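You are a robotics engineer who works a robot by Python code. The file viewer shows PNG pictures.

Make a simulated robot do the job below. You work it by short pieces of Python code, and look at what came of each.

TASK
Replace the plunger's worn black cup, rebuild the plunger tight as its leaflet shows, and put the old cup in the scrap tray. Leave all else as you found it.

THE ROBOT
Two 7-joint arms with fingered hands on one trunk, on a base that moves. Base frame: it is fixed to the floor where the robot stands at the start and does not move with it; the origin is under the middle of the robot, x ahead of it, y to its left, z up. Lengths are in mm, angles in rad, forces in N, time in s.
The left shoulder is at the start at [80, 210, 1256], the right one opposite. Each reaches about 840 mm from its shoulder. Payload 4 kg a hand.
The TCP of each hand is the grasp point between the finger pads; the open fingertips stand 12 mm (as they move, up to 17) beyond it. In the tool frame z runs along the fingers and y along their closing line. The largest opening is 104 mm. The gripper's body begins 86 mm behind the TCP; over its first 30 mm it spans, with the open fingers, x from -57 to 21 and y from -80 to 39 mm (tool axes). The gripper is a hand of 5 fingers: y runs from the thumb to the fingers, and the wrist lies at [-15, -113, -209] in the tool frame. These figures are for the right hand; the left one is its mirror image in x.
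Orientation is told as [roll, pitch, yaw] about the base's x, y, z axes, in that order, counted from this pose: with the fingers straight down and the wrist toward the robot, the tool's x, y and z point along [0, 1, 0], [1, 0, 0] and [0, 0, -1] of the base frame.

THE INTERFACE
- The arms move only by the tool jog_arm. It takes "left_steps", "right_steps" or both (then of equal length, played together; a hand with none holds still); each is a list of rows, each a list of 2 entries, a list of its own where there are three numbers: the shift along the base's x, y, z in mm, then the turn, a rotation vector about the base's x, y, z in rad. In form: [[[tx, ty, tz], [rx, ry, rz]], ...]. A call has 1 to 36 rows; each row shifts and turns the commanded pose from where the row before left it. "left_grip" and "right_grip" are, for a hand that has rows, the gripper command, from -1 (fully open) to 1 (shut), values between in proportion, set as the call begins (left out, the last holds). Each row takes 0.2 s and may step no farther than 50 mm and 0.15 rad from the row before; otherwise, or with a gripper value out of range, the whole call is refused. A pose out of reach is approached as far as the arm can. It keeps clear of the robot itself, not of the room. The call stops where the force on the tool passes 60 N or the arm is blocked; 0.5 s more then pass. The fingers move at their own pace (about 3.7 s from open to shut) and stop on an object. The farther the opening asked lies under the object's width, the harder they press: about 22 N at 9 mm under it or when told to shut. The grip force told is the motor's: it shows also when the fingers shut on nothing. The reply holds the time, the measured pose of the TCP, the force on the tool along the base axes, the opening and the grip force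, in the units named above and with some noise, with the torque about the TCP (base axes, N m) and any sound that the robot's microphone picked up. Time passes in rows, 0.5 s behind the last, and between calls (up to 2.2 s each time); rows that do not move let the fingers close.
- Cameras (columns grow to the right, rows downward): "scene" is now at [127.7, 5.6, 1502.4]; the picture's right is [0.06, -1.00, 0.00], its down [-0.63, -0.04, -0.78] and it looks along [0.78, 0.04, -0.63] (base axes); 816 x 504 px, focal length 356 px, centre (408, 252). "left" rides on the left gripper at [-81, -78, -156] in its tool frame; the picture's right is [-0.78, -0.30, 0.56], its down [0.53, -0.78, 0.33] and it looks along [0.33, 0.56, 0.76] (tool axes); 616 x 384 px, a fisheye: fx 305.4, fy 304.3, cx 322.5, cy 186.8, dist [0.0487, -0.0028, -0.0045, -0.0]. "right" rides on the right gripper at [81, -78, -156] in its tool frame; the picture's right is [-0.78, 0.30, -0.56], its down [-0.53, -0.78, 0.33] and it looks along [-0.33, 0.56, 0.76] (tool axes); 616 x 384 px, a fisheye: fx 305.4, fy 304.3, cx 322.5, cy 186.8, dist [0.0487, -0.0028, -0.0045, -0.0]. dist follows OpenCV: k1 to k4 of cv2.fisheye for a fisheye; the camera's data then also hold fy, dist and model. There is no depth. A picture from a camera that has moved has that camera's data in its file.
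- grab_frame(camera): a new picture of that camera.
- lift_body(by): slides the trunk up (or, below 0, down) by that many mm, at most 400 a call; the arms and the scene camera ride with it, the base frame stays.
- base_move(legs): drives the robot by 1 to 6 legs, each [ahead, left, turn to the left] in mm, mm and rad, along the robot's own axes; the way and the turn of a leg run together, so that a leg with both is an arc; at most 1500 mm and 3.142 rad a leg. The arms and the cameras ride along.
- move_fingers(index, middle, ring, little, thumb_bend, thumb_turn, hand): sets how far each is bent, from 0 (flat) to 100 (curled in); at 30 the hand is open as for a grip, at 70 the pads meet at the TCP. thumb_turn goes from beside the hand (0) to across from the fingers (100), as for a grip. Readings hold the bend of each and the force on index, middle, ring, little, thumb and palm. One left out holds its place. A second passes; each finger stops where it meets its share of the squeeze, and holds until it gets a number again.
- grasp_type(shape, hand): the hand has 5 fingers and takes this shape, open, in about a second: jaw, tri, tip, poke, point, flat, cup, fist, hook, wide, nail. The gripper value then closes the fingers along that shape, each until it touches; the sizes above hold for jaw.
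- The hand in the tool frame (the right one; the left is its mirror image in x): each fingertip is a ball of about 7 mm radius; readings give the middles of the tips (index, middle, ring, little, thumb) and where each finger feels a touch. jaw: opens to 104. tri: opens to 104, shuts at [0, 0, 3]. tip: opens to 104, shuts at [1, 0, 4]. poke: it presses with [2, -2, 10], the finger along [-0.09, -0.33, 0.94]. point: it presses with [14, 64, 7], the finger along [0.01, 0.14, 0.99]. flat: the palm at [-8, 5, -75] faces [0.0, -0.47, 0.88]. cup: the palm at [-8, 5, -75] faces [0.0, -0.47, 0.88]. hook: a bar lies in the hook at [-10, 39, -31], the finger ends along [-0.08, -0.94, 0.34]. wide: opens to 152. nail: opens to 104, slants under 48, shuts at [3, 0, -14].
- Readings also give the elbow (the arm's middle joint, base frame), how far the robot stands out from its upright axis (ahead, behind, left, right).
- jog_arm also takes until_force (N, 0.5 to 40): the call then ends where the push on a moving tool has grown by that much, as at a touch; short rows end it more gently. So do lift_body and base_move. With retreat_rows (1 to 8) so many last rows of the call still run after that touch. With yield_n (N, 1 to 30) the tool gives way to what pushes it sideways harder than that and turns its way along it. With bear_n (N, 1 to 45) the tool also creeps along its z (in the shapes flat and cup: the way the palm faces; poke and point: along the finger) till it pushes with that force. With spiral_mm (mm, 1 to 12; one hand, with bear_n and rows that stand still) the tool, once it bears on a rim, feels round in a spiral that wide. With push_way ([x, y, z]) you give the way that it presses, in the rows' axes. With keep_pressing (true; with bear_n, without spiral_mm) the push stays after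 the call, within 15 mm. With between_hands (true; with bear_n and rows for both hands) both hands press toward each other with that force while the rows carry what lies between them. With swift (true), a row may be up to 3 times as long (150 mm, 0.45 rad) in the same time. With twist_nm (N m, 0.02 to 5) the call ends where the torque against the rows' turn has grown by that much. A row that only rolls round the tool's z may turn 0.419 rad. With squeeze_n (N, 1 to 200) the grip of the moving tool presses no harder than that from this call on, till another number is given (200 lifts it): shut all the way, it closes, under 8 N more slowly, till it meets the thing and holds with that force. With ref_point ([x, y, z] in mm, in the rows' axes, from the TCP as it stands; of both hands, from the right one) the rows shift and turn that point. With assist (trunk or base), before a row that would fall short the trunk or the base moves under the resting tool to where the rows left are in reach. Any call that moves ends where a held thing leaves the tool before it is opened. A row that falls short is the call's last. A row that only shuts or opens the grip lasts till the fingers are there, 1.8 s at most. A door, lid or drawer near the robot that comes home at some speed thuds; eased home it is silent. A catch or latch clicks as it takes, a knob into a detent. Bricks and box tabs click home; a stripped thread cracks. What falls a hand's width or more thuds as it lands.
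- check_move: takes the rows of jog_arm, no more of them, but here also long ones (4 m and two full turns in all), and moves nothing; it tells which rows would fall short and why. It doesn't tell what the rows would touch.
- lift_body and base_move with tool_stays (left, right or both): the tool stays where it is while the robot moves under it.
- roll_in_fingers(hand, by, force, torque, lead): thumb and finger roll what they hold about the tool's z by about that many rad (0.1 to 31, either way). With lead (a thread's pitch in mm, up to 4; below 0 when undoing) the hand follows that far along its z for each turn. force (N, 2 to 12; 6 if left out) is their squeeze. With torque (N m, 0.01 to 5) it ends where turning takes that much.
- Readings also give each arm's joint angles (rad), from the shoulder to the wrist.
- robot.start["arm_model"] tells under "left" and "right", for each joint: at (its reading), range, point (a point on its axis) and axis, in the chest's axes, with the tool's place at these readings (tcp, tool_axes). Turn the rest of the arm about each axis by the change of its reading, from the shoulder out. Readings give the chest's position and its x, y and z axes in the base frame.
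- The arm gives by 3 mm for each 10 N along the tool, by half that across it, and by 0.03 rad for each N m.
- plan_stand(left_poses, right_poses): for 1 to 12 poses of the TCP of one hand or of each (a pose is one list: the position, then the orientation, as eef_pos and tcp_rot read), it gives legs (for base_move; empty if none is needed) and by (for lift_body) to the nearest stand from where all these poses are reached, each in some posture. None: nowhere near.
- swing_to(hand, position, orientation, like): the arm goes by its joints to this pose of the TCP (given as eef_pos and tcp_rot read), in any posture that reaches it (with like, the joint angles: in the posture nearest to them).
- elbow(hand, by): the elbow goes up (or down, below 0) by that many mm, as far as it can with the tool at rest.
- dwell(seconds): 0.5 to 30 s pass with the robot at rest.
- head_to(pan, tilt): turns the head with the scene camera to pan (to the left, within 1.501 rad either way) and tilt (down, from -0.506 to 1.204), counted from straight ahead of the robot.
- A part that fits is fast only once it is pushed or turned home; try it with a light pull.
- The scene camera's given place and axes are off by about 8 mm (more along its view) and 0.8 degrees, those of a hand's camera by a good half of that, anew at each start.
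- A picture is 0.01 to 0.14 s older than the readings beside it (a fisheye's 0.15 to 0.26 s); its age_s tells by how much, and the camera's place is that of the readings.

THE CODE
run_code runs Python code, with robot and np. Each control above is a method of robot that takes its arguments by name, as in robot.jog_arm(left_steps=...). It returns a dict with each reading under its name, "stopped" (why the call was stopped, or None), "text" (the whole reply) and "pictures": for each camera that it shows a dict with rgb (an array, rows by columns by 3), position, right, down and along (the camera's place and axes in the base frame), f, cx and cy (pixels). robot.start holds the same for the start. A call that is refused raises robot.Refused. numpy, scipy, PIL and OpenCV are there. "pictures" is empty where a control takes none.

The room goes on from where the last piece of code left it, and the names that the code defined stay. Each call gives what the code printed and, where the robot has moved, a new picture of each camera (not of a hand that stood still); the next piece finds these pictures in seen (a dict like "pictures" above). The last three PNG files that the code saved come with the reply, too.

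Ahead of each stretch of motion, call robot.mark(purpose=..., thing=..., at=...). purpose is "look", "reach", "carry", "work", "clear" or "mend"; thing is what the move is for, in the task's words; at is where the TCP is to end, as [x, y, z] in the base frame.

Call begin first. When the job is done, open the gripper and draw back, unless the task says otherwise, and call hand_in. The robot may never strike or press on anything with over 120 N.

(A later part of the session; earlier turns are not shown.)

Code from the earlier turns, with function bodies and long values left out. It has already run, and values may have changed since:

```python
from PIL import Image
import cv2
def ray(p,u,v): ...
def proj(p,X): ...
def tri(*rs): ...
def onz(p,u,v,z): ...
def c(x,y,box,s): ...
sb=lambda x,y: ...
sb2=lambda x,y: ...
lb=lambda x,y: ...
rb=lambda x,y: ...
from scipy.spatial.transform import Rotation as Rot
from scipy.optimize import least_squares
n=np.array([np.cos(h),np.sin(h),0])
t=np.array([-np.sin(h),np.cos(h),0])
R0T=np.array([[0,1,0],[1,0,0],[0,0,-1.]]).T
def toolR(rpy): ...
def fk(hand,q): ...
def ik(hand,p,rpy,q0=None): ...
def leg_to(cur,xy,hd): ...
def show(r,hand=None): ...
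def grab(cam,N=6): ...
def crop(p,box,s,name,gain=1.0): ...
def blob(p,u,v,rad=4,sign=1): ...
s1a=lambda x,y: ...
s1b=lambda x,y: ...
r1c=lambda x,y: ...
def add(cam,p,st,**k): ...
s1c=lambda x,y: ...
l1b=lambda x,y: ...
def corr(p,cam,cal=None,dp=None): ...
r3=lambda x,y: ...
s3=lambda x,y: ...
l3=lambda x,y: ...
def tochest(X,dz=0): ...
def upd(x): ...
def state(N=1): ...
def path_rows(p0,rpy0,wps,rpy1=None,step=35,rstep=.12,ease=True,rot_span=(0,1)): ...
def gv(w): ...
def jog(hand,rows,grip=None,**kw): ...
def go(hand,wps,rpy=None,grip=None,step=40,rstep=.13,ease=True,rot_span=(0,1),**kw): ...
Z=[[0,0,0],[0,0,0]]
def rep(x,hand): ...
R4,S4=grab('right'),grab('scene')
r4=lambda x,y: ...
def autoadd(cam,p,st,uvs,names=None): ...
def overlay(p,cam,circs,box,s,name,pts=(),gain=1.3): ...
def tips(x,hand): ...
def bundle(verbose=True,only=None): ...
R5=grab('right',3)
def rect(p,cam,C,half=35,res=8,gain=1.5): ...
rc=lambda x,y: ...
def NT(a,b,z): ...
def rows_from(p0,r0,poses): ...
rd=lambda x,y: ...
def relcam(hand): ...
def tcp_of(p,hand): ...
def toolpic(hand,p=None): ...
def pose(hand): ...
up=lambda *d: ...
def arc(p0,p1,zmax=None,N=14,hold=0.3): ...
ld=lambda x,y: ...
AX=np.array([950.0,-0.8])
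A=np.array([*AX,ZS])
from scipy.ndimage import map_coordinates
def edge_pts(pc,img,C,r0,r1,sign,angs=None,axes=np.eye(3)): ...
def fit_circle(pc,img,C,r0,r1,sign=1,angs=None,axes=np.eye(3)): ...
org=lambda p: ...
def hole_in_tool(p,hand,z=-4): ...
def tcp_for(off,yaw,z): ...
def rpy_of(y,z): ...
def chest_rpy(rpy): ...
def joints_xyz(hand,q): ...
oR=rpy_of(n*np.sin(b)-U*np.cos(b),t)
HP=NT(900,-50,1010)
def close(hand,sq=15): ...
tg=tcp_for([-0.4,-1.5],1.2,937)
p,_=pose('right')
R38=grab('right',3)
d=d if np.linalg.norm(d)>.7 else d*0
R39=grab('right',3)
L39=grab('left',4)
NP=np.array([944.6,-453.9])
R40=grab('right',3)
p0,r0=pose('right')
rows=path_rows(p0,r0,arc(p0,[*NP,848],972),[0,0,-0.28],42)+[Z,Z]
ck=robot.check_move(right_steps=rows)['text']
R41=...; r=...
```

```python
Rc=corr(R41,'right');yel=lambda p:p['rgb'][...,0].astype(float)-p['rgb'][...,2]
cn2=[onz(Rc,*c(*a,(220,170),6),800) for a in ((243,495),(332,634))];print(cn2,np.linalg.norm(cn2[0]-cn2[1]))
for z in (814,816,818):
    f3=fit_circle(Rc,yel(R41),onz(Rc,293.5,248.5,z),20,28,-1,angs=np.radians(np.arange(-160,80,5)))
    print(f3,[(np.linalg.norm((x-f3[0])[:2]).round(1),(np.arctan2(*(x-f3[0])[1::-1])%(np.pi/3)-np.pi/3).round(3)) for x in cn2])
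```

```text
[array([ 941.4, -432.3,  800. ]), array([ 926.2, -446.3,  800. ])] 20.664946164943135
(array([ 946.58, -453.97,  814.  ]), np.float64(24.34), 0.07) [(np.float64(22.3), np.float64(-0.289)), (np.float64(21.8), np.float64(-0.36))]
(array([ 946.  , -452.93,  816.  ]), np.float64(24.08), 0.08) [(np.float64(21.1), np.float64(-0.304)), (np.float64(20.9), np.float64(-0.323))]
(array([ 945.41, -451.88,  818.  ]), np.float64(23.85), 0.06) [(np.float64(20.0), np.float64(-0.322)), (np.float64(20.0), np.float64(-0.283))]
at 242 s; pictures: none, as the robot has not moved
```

```python
tg=np.array([947.0,-453.2,818])
r=go('right',[tg],[0,0,-0.31],step=20);p,_=pose('right');print(p,_);d=(tg-p)[:2]
r=jog('right',[[[*d,-2.5],[0,0,0]]]+up(-2,-1.5,-1.5,-1.5,-1.5),until_force=2.0);show(r,'right');print(pose('right'))
r=close('right',14);rep(r,'right');print(pose('right'))
R42=grab('right',4);crop(R42,(240,160,400,320),6,'a.png',1.3)
L42=grab('left',4);crop(L42,(440,320,510,384),12,'b.png',1.3)
S42=grab('scene',4);crop(S42,(685,325,785,415),10,'c.png',1.3)
```

```text
[ 945.6862965  -454.89082398  818.245622  ] [-0.00364091  0.00317276 -0.31420068]
{'stopped': "stopped in row 6 (right hand): the force on the tool changed by as much as was asked; the commanded pose now lies on the row's line, as far along as the tool got", 'time_s': 244.3, 'right_eef_pos': [946.6, -451.8, 811.5], 'right_tcp_rot': [-0.003, 0.003, -0.313], 'right_contact_force': [-0.3, 0.1, 1.0], 'right_torque': [-0.05, 0.02, 0.0], 'right_grip_width': 69.4, 'right_finger_force': 0.0, 'right_finger forces': [0.1, 0.4, 0.0, 0.1, 0.0, 0.0]}
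(array([ 946.94801027, -452.64825676,  811.78318355]), array([-0.00251165,  0.00420654, -0.31357087]))
time_s: 246.4
right_eef_pos: [946.5, -451.9, 811.0]
right_tcp_rot: [-0.003, 0.005, -0.313]
right_contact_force: [0.6, -0.5, -0.7]
right_mean force: [0.05, -0.09, 0.28]
right_torque: [0.02, 0.0, 0.01]
right_grip_width: 33.3
right_finger_force: 14.5
right_bend: [59.0, 59.0, 98.0, 99.0, 56.0, 100.0]
right_finger forces: [6.2, 6.9, 0.1, 0.1, 13.3, 0.0]
right_fingertips: [[8.2, 21.6, 4.5], [-8.2, 22.3, 4.2], [-25.4, -7.8, -60.4], [-36.1, -6.9, -65.5], [-0.7, -25.8, 3.3]]
right_touch: [[7.2, 20.5, -3.2], [-7.2, 19.0, 2.3], -, -, [0.1, -23.1, -2.7]]
right_joint angles: [1.581, 0.03, -0.307, 1.693, 0.422, -1.223, -0.73]
right joints allow a turn about the tool's z of: [2.269, -3.142]
chest position: [551.6, -11.4, 1258.3]

(array([ 946.865341  , -452.71236342,  811.36168469]), array([-0.00191917,  0.00502525, -0.31343389]))
at 246 s; pictures: scene, right, a.png, b.png, c.png
```

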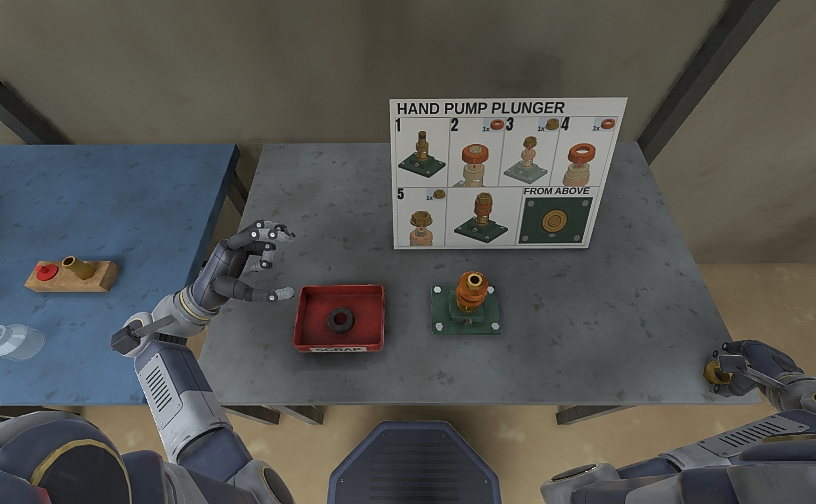

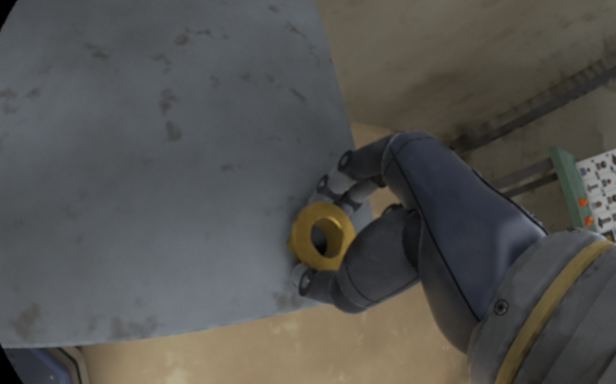

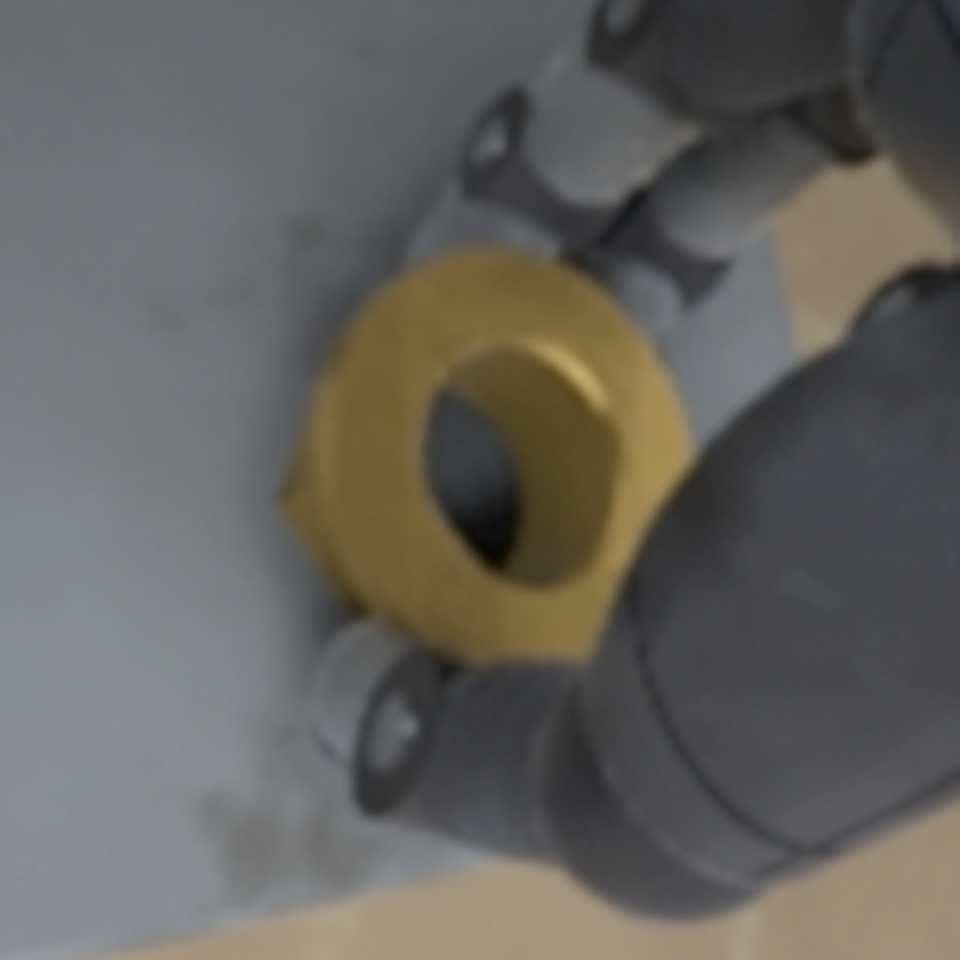

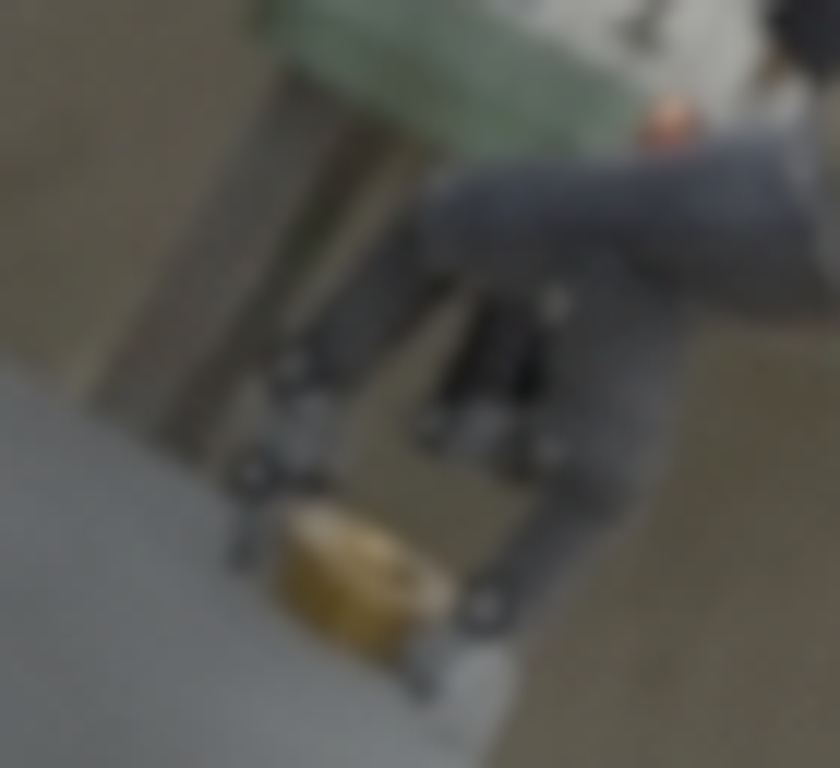

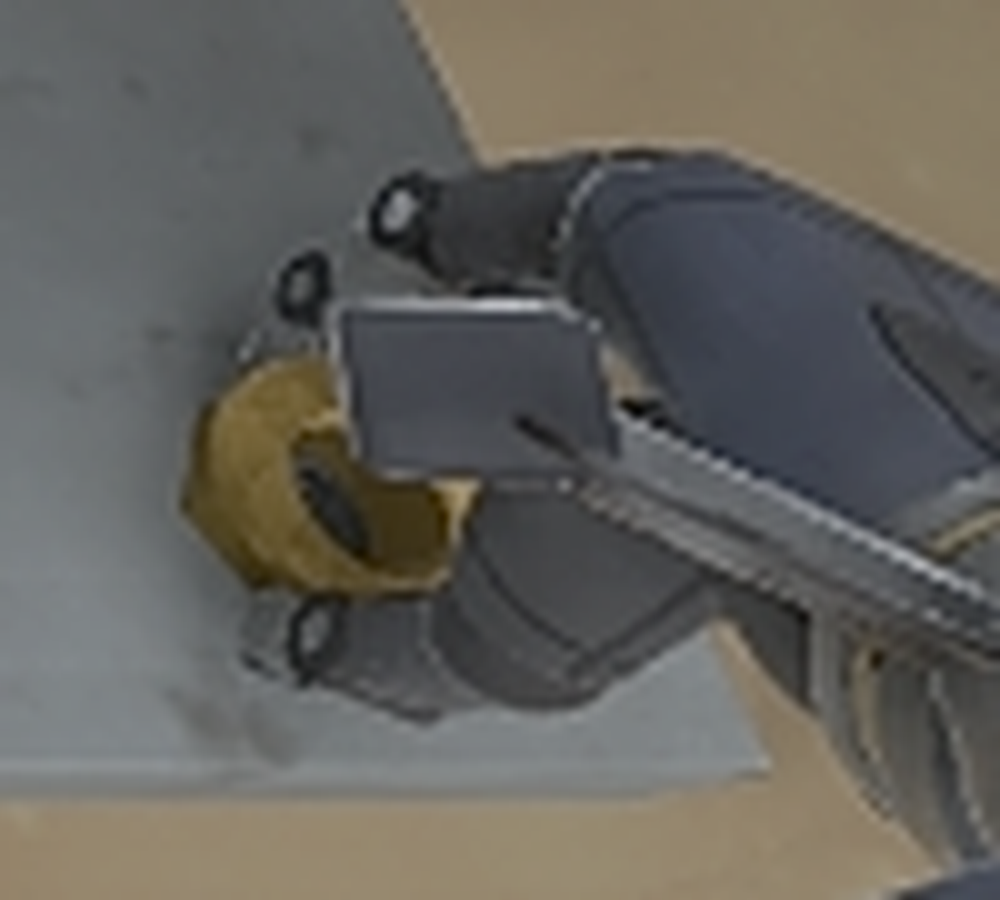

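```python
robot.mark(purpose='mend',thing="fallen nut",at=HP.round().tolist())
p0,r0=pose('right')
r=go('right',[p0+[0,0,10],p0+n*15+t*25+[0,0,24],p0+n*45+t*90+[0,0,40]],step=24);rep(r,'right')
R43=grab('right',4);crop(R43,(240,160,400,320),6,'a.png',1.3)
TRc=corr(toolpic('right'),'right')
for p in (R42,R43): print(fit_circle(TRc,yel(p),[0,-1,-4.6],20,28,-1,angs=np.radians(np.r_[40:150:5,260:300:5])))
p0,r0=pose('right');print(p0@n,p0@t)
HP=NT(900,-50,1012)
def bez(P,N=24):
    from math import comb
    k=len(P)-1;return [sum(comb(k,i)*(1-u)**(k-i)*u**i*np.array(P[i]) for i in range(k+1)) for u in np.linspace(0,1,N+1)[1:]]
rows=path_rows(p0,r0,bez([p0,NT(860,-500,1030),NT(860,-280,1070),HP]),oR,32)
box=np.array([[x,y,z] for x in np.linspace(-58,24,5) for y in np.linspace(-68,65,7) for z in np.linspace(-129,11,8)])
def clearance(p,rpy,rows,box):
    R=Rot.from_euler('xyz',rpy);p=np.array(p);out=[]
    for d,w in rows:
        p=p+d;R=Rot.from_rotvec(w)*R;X=p+box@(R.as_matrix()@R0T).T
        out.append(round(float(np.hypot(np.clip(np.linalg.norm(X[:,:2]-AX,axis=1)-26,0,None),np.clip(X[:,2]-933,0,None)).min())))
    return out
print(len(rows),clearance(p0,r0,rows,box));print(robot.check_move(right_steps=rows)['text'])
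```

```text
time_s: 248.4
right_eef_pos: [964.3, -353.0, 851.8]
right_tcp_rot: [-0.003, 0.003, -0.313]
right_contact_force: [1.4, -0.7, -0.9]
right_torque: [-0.01, -0.02, 0.01]
right_grip_width: 33.1
right_finger_force: 14.3
right_bend: [59.0, 59.0, 100.0, 100.0, 55.0, 100.0]
right_finger forces: [6.7, 7.5, 0.1, 0.0, 14.0, 0.0]
right_fingertips: [[8.2, 21.6, 4.5], [-8.2, 22.3, 4.2], [-25.5, -5.3, -65.7], [-37.0, -4.9, -71.2], [-0.7, -25.8, 3.3]]
right_touch: [[8.2, 20.8, -3.1], [-5.4, 19.2, 1.3], -, -, [0.5, -22.4, -2.5]]
right_joint angles: [1.435, -0.169, -0.41, 1.988, 0.213, -1.253, -0.471]
right joints allow a turn about the tool's z of: [1.571, -3.665]
chest position: [551.6, -11.1, 1258.3]

(array([-1.86,  1.89, -4.6 ]), np.float64(23.75), 0.07)
(array([-1.79,  1.58, -4.6 ]), np.float64(23.51), 0.22)
833.2502164937033 -602.3069943261097
26 [277, 267, 255, 243, 229, 213, 198, 184, 169, 155, 138, 120, 101, 80, 59, 40, 27, 28, 33, 34, 33, 28, 22, 24, 37, 53]
every row is in reach
right fingertips at the last pose, as now bent (base frame): [[899.0, 206.0, 1000.0], [885.0, 202.0, 990.0], [875.0, 128.0, 1003.0], [868.0, 119.0, 996.0], [865.0, 196.0, 1034.0]]
at 248 s; pictures: scene, right, a.png
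```

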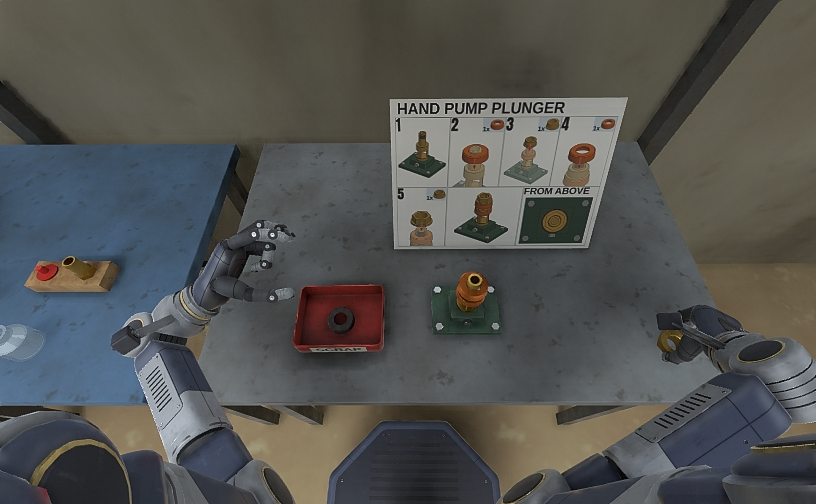

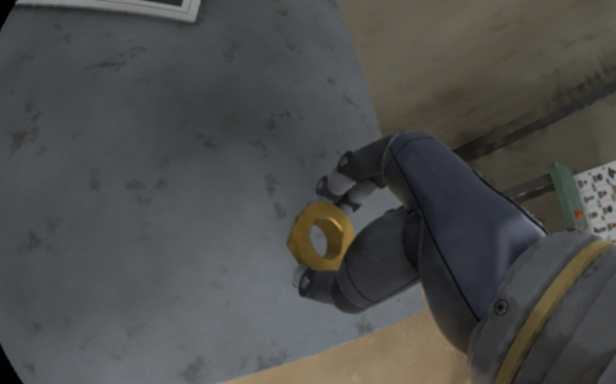

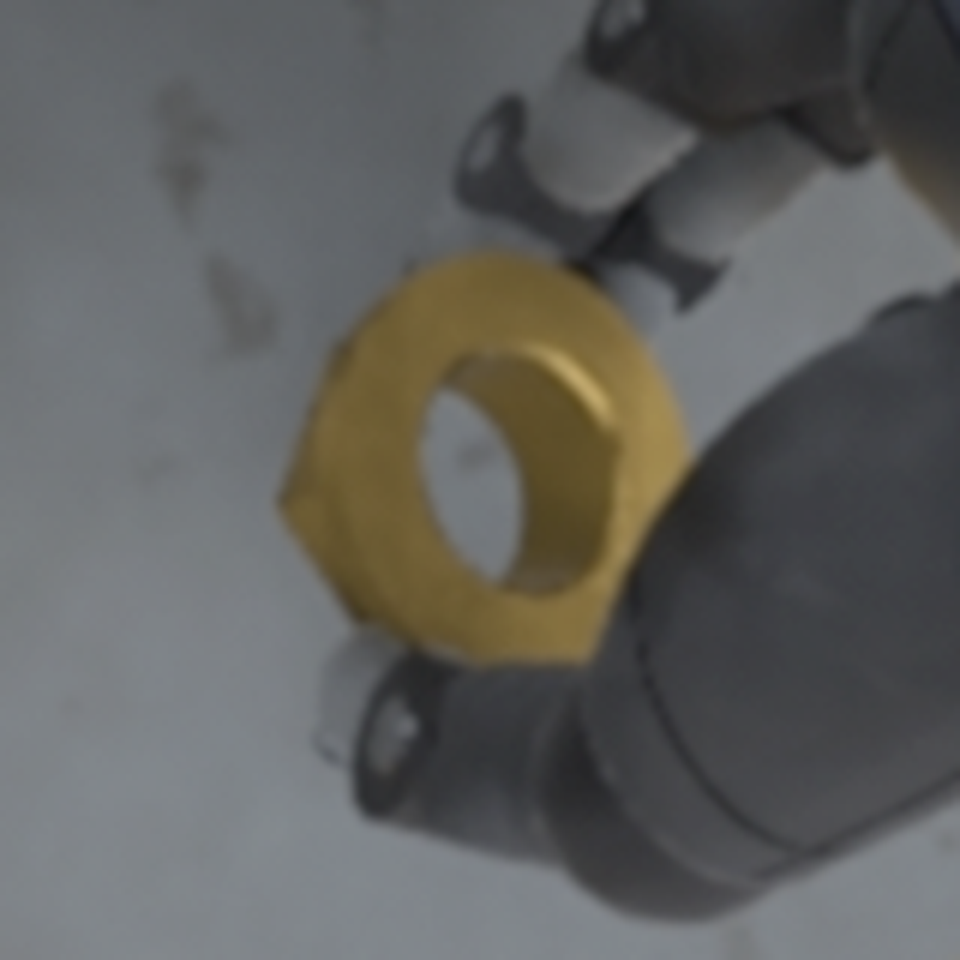

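```python
rows=path_rows(p0,r0,bez([p0,NT(860,-500,1040),NT(860,-270,1100),HP]),oR,30)+[Z,Z]
ck=robot.check_move(right_steps=rows)['text'];print(len(rows),min(clearance(p0,r0,rows,box)),ck)
if ck.startswith('every row'):
    r=jog('right',rows);print(r['text']);print(pose('right'),pose('left'))
    R44=grab('right',4);crop(R44,(220,140,420,340),5,'a.png',1.3)
    L44=grab('left',4);crop(L44,(300,170,460,330),7,'b.png',1.4)
    S44=grab('scene',4);crop(S44,(240,205,400,325),8,'c.png',1.3)
```

```text
30 26 every row is in reach
right fingertips at the last pose, as now bent (base frame): [[898.0, 206.0, 1000.0], [885.0, 202.0, 990.0], [875.0, 128.0, 1002.0], [867.0, 119.0, 996.0], [865.0, 196.0, 1034.0]]
time_s: 255.1
left_eef_pos: [856.8, 274.9, 1009.9]
left_tcp_rot: [-1.57, -0.614, 0.275]
left_contact_force: [0.6, 0.4, -0.2]
left_mean force: [0.1, -0.16, 0.06]
left_torque: [0.0, 0.0, -0.01]
left_grip_width: 67.4
left_finger_force: 0.1
left_shape: tri
left_bend: [45.0, 44.0, 95.0, 96.0, 44.0, 100.0]
left_finger forces: [0.0, 0.1, 0.1, 0.1, 0.0, 0.0]
left_fingertips: [[-8.6, 40.1, 4.1], [8.5, 39.5, 4.8], [24.9, -7.1, -55.9], [36.5, -7.7, -61.7], [-0.1, -41.6, 3.0]]
left_joint angles: [0.386, 0.009, 0.363, 1.412, 1.899, -1.806, -0.59]
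left_elbow: [562.0, 195.8, 958.6]
right_eef_pos: [879.5, 196.9, 1012.7]
right_tcp_rot: [1.566, 0.96, 0.264]
right_contact_force: [0.9, 0.2, -1.1]
right_mean force: [-0.17, 0.16, -1.18]
right_torque: [0.01, -0.03, 0.01]
right_grip_width: 32.7
right_finger_force: 14.7
right_shape: tri
right_bend: [59.0, 59.0, 100.0, 100.0, 55.0, 100.0]
right_finger forces: [6.7, 7.5, 0.0, 0.0, 12.9, 0.1]
right_fingertips: [[8.2, 21.6, 4.5], [-7.5, 20.9, 4.0], [-24.2, -4.3, -66.2], [-37.0, -4.9, -71.2], [1.1, -25.9, 2.5]]
right_touch: [[8.2, 21.1, -2.9], [-6.1, 18.0, 1.6], -, -, [1.7, -22.9, -2.2]]
right_joint angles: [1.11, 0.185, -1.717, 2.002, 0.677, -1.019, 1.908]
right_elbow: [709.8, -249.0, 961.8]
right joints allow a turn about the tool's z of: [2.443, -6.283]
trunk travel left (down, up): [-633.0, 207.0]
robot x, y, heading: [547.0, -13.6, 0.277]
stands out: [440.0, 270.0, 459.0, 338.0]
chest position: [551.6, -10.7, 1257.8]
chest axes: [[0.9629, 0.2698, -0.0016], [-0.2698, 0.9629, -0.0005], [0.0014, 0.0009, 1.0]]
head pan, tilt: [0.0, 1.021]
(array([ 881.04573454,  196.28915598, 1011.80326975]), array([1.56565768, 0.95966296, 0.26242992])) (array([ 857.24397683,  275.50835132, 1009.77004909]), array([-1.57121305, -0.61426541,  0.27418506]))
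at 255 s; pictures: scene, right, a.png, b.png, c.png
```

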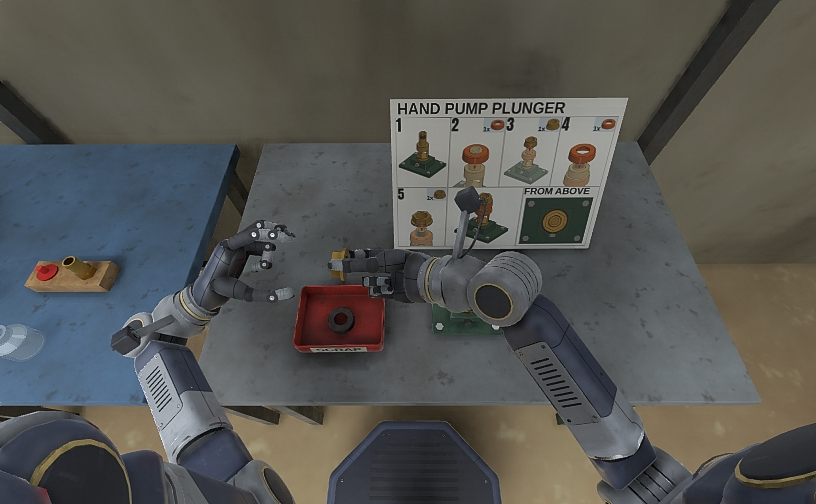

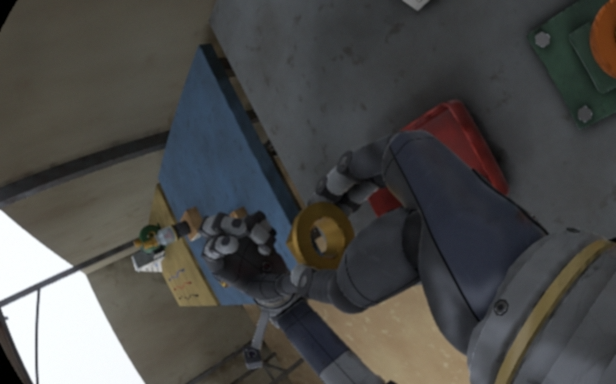

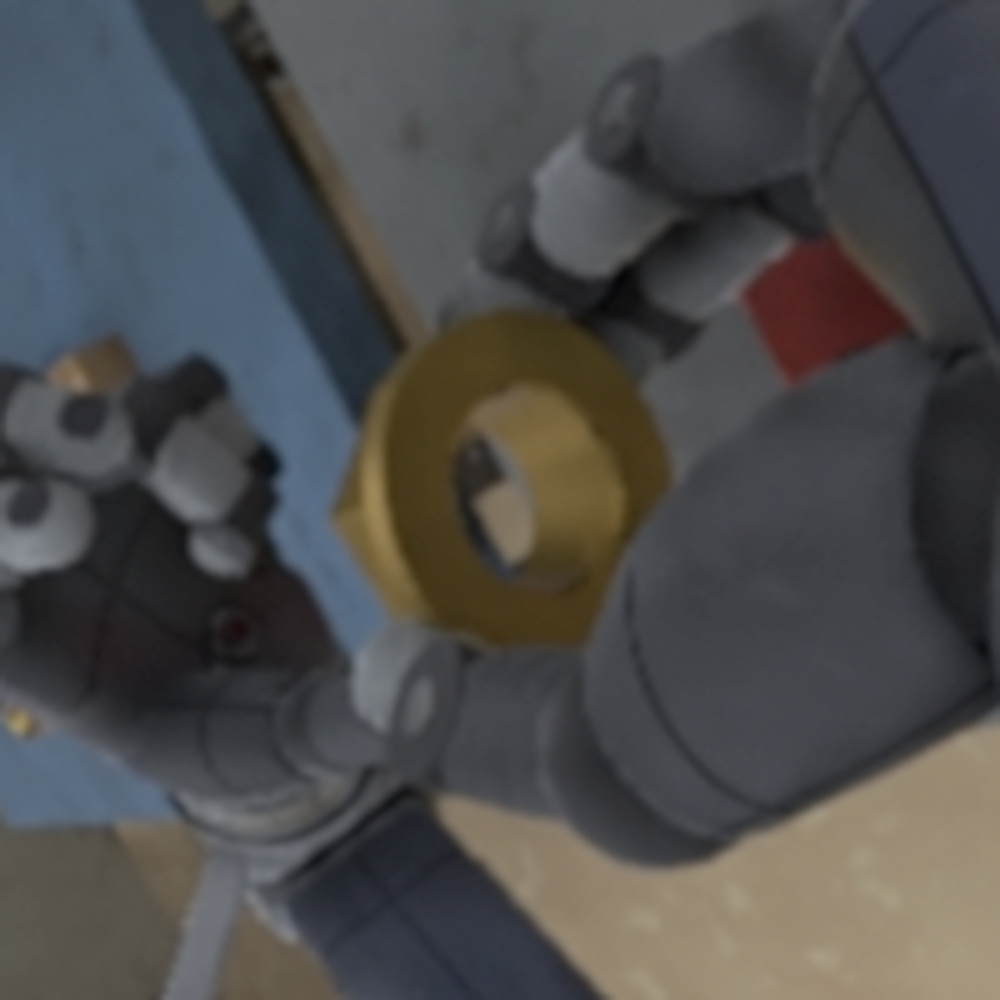

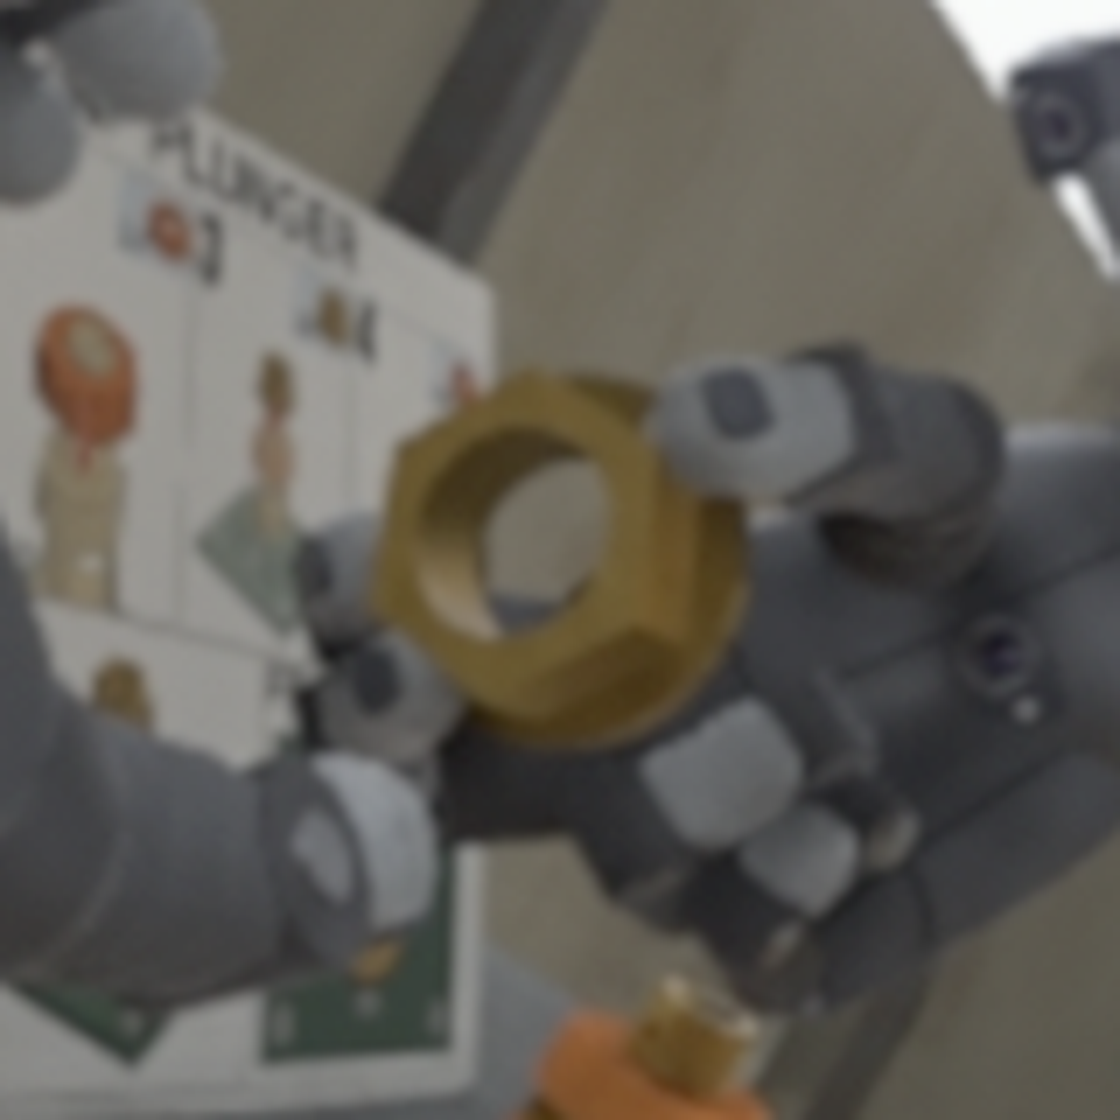

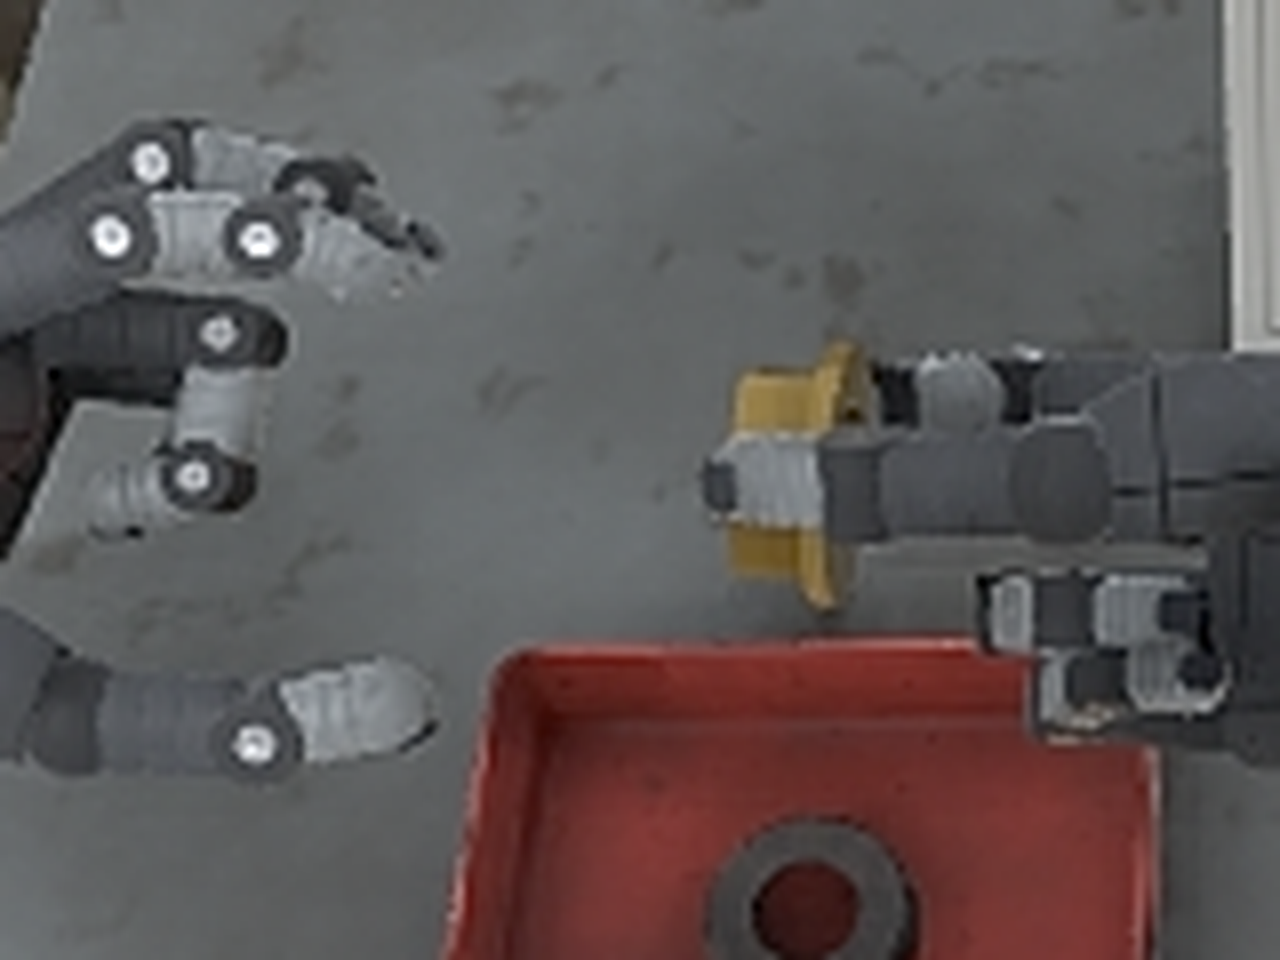

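```python
HEX=np.array([[20.8*np.cos(a),20.8*np.sin(a),0] for a in np.arange(6)*np.pi/3])
th=np.linspace(0,2*np.pi,720,endpoint=False);CIR=lambda R,z:np.stack([R*np.cos(th),R*np.sin(th),z+0*th],1)
def fit_nut(C0,R0_,pts,circ):
    def f(x):
        R=R0_@Rot.from_rotvec(x[3:6]).as_matrix();C=C0+x[:3];res=[]
        for pc,uv in pts:
            q=proj(pc,C+HEX@R.T);res+=list(q[np.linalg.norm(q-uv,axis=1).argmin()]-uv)
        for pc,M,uvs in circ:
            q=proj(pc,C+M@R.T)
            for uv in uvs:
                i=np.linalg.norm(q-uv,axis=1).argmin();tg=q[(i+1)%720]-q[i-1];tg/=np.linalg.norm(tg);e=q[i]-uv;res.append(tg[0]*e[1]-tg[1]*e[0])
        return np.array(res)
    s=least_squares(f,np.zeros(6),x_scale=[1,1,1,.05,.05,.05],loss='soft_l1',f_scale=.5)
    return C0+s.x[:3],R0_@Rot.from_rotvec(s.x[3:]).as_matrix(),s.x.round(3),np.sqrt(np.mean(s.fun**2)).round(2)
def draw_nut(p,cam,C,R,box,s,name,pts=()):
    pc=corr(p,cam);a=(255*(p['rgb']/255.)**(1/1.4)).astype(np.uint8)
    im=np.array(Image.fromarray(a).crop(box).resize((int((box[2]-box[0])*s),int((box[3]-box[1])*s)),Image.LANCZOS))
    hx=np.concatenate([np.linspace(HEX[i],HEX[(i+1)%6],6,endpoint=False) for i in range(6)])
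    for M,col in ((hx,(0,255,0)),(CIR(12.8,0)[::20],(0,255,255)),(CIR(24.1,16)[::12],(255,0,255)),(CIR(24.1,13)[::12],(255,255,255))):
        for q in (proj(pc,C+M@R.T)+.5-box[:2])*s: cv2.circle(im,(int(q[0]),int(q[1])),2,col,-1)
    for X in pts:
        q=(proj(pc,X)[0]+.5-box[:2])*s;cv2.drawMarker(im,(int(q[0]),int(q[1])),(255,0,0),cv2.MARKER_CROSS,16,2)
    Image.fromarray(im).save(name)
Lc,Rc=corr(L44,'left'),corr(R44,'right')
lq=lambda a:np.array(c(*a,(300,170),7));rq=lambda a:np.array(c(*a,(220,140),5))
pr_,rr_=pose('right');pl_,rl_=pose('left')
ptsL=[(Lc,lq(a)) for a in ((533,368),(402,446),(371,603),(474,700),(621,625),(646,445))]
circL=[(Lc,CIR(24.1,16),[lq(a) for a in ((748,560),(737,625),(700,685),(640,730),(570,748))])]
circR=[(Rc,CIR(24.1,16),[rq(a) for a in ((520,310),(580,335),(635,385),(668,455),(385,480),(400,565),(400,385))])]
C0=pr_+toolR(rr_)@[0,-1,10]
for a,b_ in ((ptsL,circL),(ptsL+[(Rc,rq((333,515)))],circL+circR)):
    Cn,Rn,x_,e=fit_nut(C0,toolR(rl_),a,b_);print(x_,e,'in right tool',(toolR(rr_).T@(Cn-pr_)).round(1),'in left tool',(toolR(rl_).T@(Cn-pl_)).round(1))
draw_nut(L44,'left',Cn,Rn,(335,205,425,295),10,'a.png');draw_nut(R44,'right',Cn,Rn,(275,190,370,285),10,'b.png');draw_nut(S44,'scene',Cn,Rn,(315,238,365,288),16,'c.png')
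```

```text
[ 0.215  2.98   0.495  0.137 -0.113  0.047] 0.37 in right tool [ 1.1 -0.8 12.8] in left tool [-1.5  3.5 69.9]
[ 2.176  0.068  0.245  0.174 -0.051  0.052] 0.82 in right tool [1.9 0.  9.5] in left tool [-0.7  4.3 73.2]
at 255 s; pictures: a.png, b.png, c.png
```

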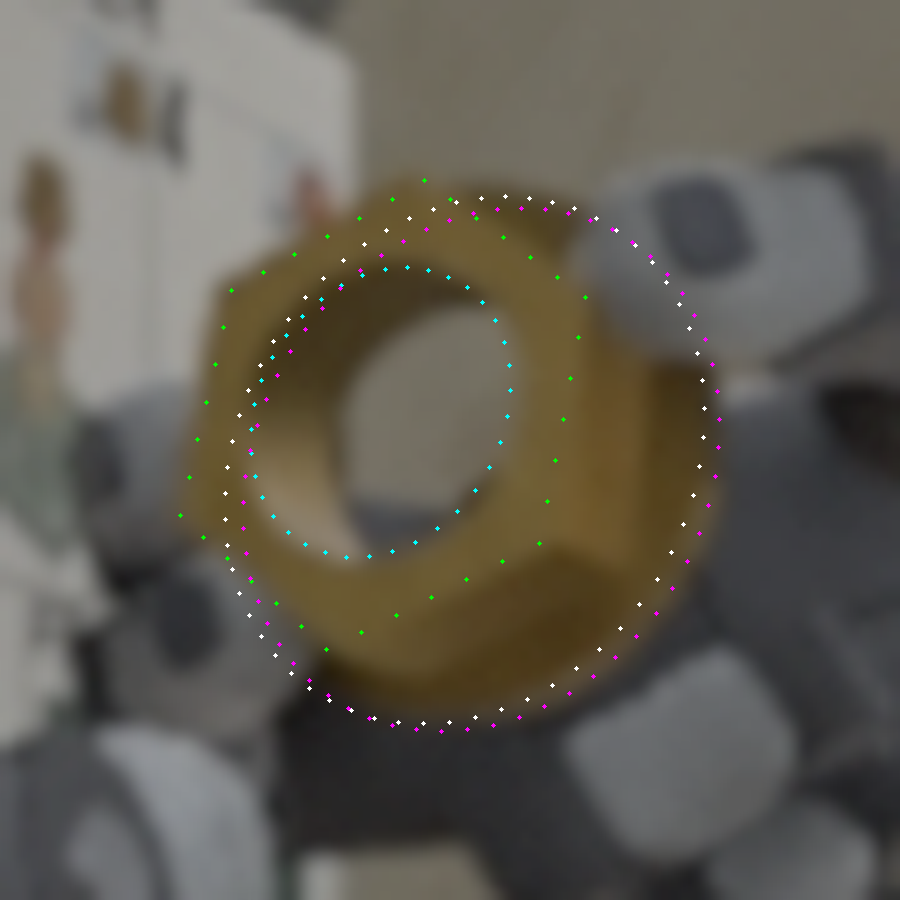

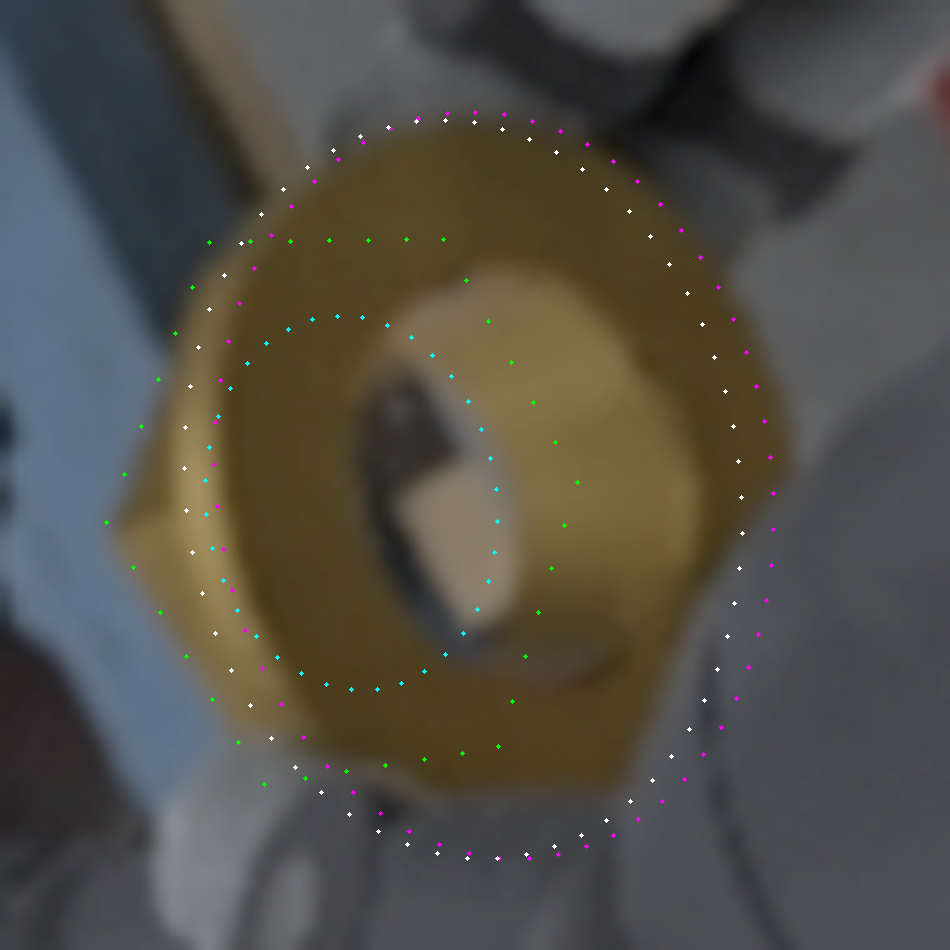

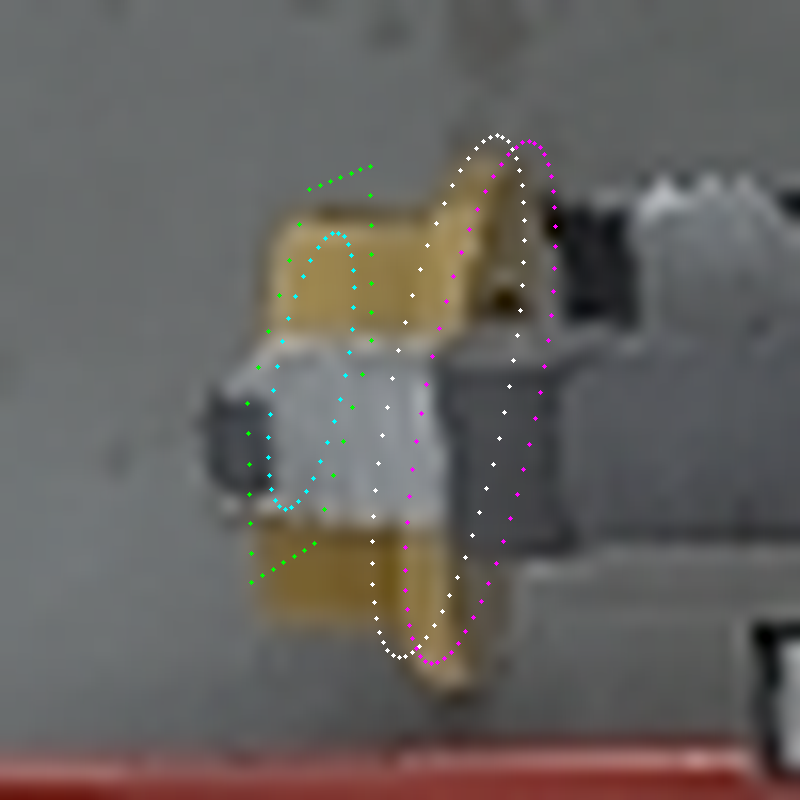

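```python
from scipy.ndimage import gaussian_filter
def nut_model(D):
    rc_,h1,h2,rf,rb=D;Pm=[];Tm=[];tag=[]
    hx=[np.array([rc_*np.cos(a),rc_*np.sin(a),0]) for a in np.arange(7)*np.pi/3]
    for i in range(6):
        for u in np.linspace(.15,.85,6):
            for z,tg in ((0,0),(h1,1)):
                Pm.append(hx[i]*(1-u)+hx[i+1]*u+[0,0,z]);Tm.append((hx[i+1]-hx[i])/rc_);tag.append(tg)
    for a in np.linspace(0,2*np.pi,40,endpoint=False):
        for rad,z,tg in ((rb,0,2),(rb,h2,3),(rf,h1,4),(rf,h2,5)):
            Pm.append([rad*np.cos(a),rad*np.sin(a),z]);Tm.append([-np.sin(a),np.cos(a),0]);tag.append(tg)
    return np.array(Pm),np.array(Tm),np.array(tag)
def inside(X,D):
    rc_,h1,h2,rf,rb=D;rr=np.hypot(X[...,0],X[...,1]);a=np.arctan2(X[...,1],X[...,0])%(np.pi/3)-np.pi/6;z=X[...,2];e=.05
    return (rr>rb+e)&(((z>e)&(z<h1+e)&(rr*np.cos(a)<rc_*.866-e))|((z>h1+e)&(z<h2-e)&(rr<rf-e)))
def match(p,pc,C,R,D,w=2.2):
    Pm,Tm,tag=nut_model(D);o=R.T@(pc['position']-C);d=o-Pm;d/=np.linalg.norm(d,axis=1)[:,None]
    vis=~inside(Pm[:,None]+np.linspace(.3,50,120)[None,:,None]*d[:,None],D).any(1)
    near=(Pm[:,:2]*d[:,:2]).sum(1)>0;top=o[2]<0
    vis&=~((tag==(4 if top else 5))&near)   # keep only the silhouette of the flange
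    uv=proj(pc,C+Pm@R.T);tv=proj(pc,C+(Pm+.1*Tm)@R.T)-uv;nv=np.stack([-tv[:,1],tv[:,0]],1);nv/=np.linalg.norm(nv,axis=1)[:,None]
    ss=np.arange(-w,w+.01,.1);img=p['rgb'].astype(float);out=[]
    for i in np.where(vis)[0]:
        q=uv[i]+ss[:,None]*nv[i];v=np.stack([map_coordinates(IMS[id(p)][k],[q[:,1],q[:,0]],order=3,prefilter=False) for k in range(3)],1)
        g=np.linalg.norm(np.gradient(v,axis=0),axis=1)*10;j=g.argmax()
        sat=((v[:,0]-v[:,2])/(v[:,0]+1)).max()
        if 0<j<len(ss)-1 and g[j]>4 and sat>.45: out.append((i,*q[j],*nv[i]))
    return np.array(out)
from scipy.ndimage import spline_filter
IMS={}
def refine(views,C,R,D,free=(0,1,2,3,4,5),its=5):
    for p,pc in views: IMS[id(p)]=[spline_filter(gaussian_filter(p['rgb'][...,k].astype(float),.5)) for k in range(3)]
    D=np.array(D,float);free=list(free)
    for it in range(its):
        Ms=[match(p,pc,C,R,D) for p,pc in views]
        def un(y):
            x=np.zeros(11);x[free]=y;return C+x[:3],R@Rot.from_rotvec(x[3:6]/20).as_matrix(),D+x[6:]
        def f(y):
            C2,R2,D2=un(y);Pm=nut_model(D2)[0]
            return np.concatenate([((proj(pc,C2+Pm[M[:,0].astype(int)]@R2.T)-M[:,1:3])*M[:,3:5]).sum(1) for (p,pc),M in zip(views,Ms)]+[y*.05])
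        s=least_squares(f,np.zeros(len(free)),loss='cauchy',f_scale=.4);C,R,D=un(s.x)
    return C,R,D,(len(s.fun),round(float(np.median(abs(s.fun))),2))
D0=[21.3,13,16,24.1,12.9]
for p in (R4,R5):
    C_,R_,D_,e=refine([(p,corr(p,'right'))],np.r_[AX,933.2],toolR([0,0,0.79]),D0,free=(0,1,5,6,7,8,9,10));print(C_.round(1),D_.round(2),e)
C_,R_,D_,e=refine([(R41,corr(R41,'right'))],np.array([946,-452.9,800.]),Rot.from_euler('z',-0.31).as_matrix(),D0,free=(0,1,8,9,10));print(C_.round(1),D_.round(2),e)
```

```text
[950.1   0.  933.2] [21.15 13.98 13.17 25.01 12.93] (142, 0.24)
[950.3  -0.9 933.2] [21.1  13.5  17.39 23.93 12.94] (121, 0.2)
[ 945.5 -452.2  800. ] [21.3  13.   17.27 24.   12.9 ] (104, 0.25)
at 255 s; pictures: none, as the robot has not moved
```

```python
DN=[21.1,13.6,17.0,24.0,12.9]
for nm,views in (('L',[(L44,Lc)]),('R',[(R44,Rc)]),('LR',[(L44,Lc),(R44,Rc)])):
  for Rs in (Rn,toolR(rl_)@Rot.from_rotvec([.06,-.06,.04]).as_matrix()):
    C_,R_,_,e=refine(views,Cn,Rs,DN,its=7)
    print(nm,(toolR(rl_).T@(C_-pl_)).round(1),Rot.from_matrix(toolR(rl_).T@R_).as_rotvec().round(3),e)
    if nm=='L': CL,RL=C_,R_
HEX=HEX*21.1/20.8
draw_nut(L44,'left',CL,RL,(335,205,425,295),10,'a.png')
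```

```text
L [-1.5  3.8 71.4] [ 0.073 -0.006  0.006] (120, 0.19)
L [-1.4  3.8 71.5] [ 0.073 -0.004  0.003] (120, 0.2)
R [-1.9  3.3 74.1] [ 0.076 -0.001  0.018] (79, 0.27)
R [-2.8  4.  75.3] [ 0.075  0.016 -0.05 ] (72, 0.26)
LR [-0.8  4.4 73.5] [ 0.108 -0.02   0.023] (173, 0.4)
LR [-0.9  4.4 73.4] [0.093 0.002 0.005] (174, 0.4)
at 255 s; pictures: a.png
```

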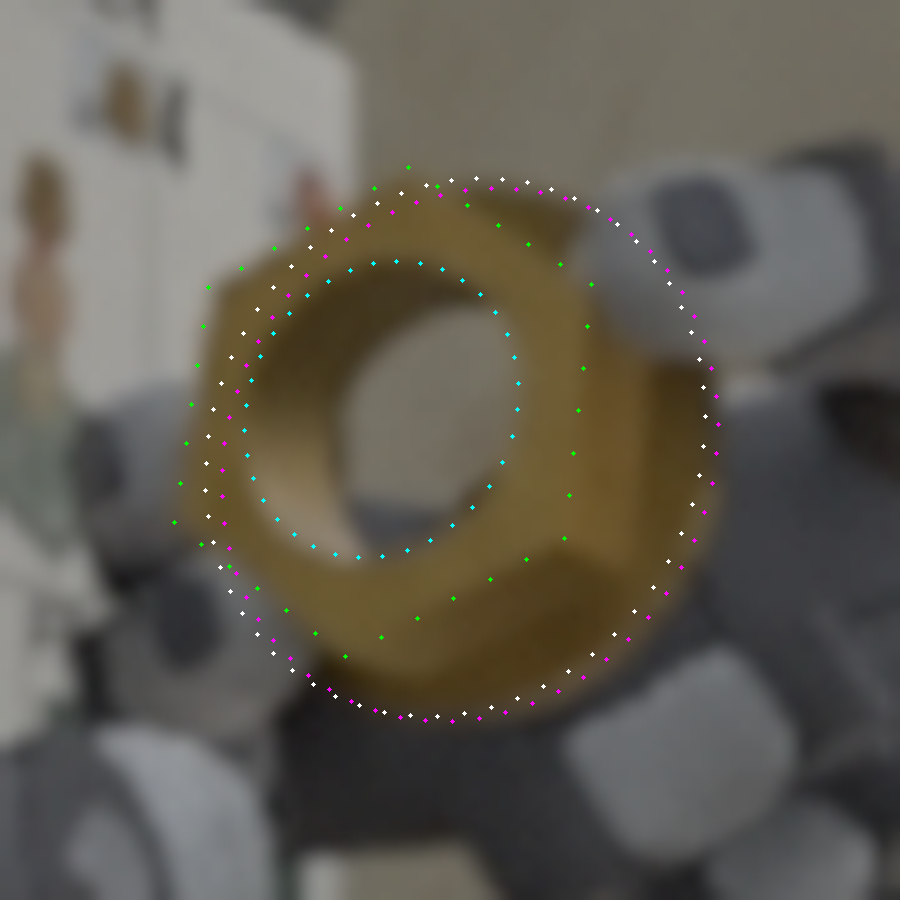

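```python
def rpy_R(R): return Rot.from_matrix(R@R0T.T).as_euler('xyz')
Cn=CL+toolR(rl_)@[0.3,0.3,1.0];Rn=RL
TG=Cn-Rn@[0,-1.2,-3]
robot.mark(purpose='mend',thing="fallen nut",at=TG.round().tolist())
rows=path_rows(pl_,rl_,[TG-Rn@[0,0,14]],rpy_R(Rn),22)+[Z,Z]
ck=robot.check_move(left_steps=rows+[[(Rn@[0,0,15]).tolist(),[0,0,0]]])['text'];print(ck)
if ck.startswith('every row'):
    r=jog('left',rows,grip=gv(58));print(r['stopped'],r['left_fingertips'],r['right_finger forces'])
    L45=grab('left',4);R45=grab('right',3);S45=grab('scene',3);pl_,rl_=pose('left')
    C_,R_,_,e=refine([(L45,corr(L45,'left'))],Cn,Rn,DN,its=7);print((toolR(rl_).T@(C_-pl_)).round(1),Rot.from_matrix(toolR(rl_).T@R_).as_rotvec().round(3),e)
    draw_nut(L45,'left',C_,R_,(280,165,420,315),7,'a.png');crop(R45,(235,170,375,310),7,'b.png',1.3);crop(S45,(285,220,375,310),10,'c.png',1.3)
```

```text
every row is in reach
left fingertips at the last pose, as now bent (base frame): [[909.0, 201.0, 1044.0], [919.0, 204.0, 1030.0], [878.0, 258.0, 991.0], [883.0, 266.0, 981.0], [848.0, 191.0, 989.0]]
None [[-9.2, 36.3, 4.2], [9.2, 36.3, 4.1], [24.9, -7.1, -55.9], [36.5, -7.7, -61.7], [-0.1, -36.8, 3.3]] [6.6, 7.7, 0.1, 0.1, 13.6, 0.1]
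[-1.9 -1.7  8.8] [ 0.013 -0.016  0.032] (106, 0.31)
at 257 s; pictures: scene, left, a.png, b.png, c.png
```

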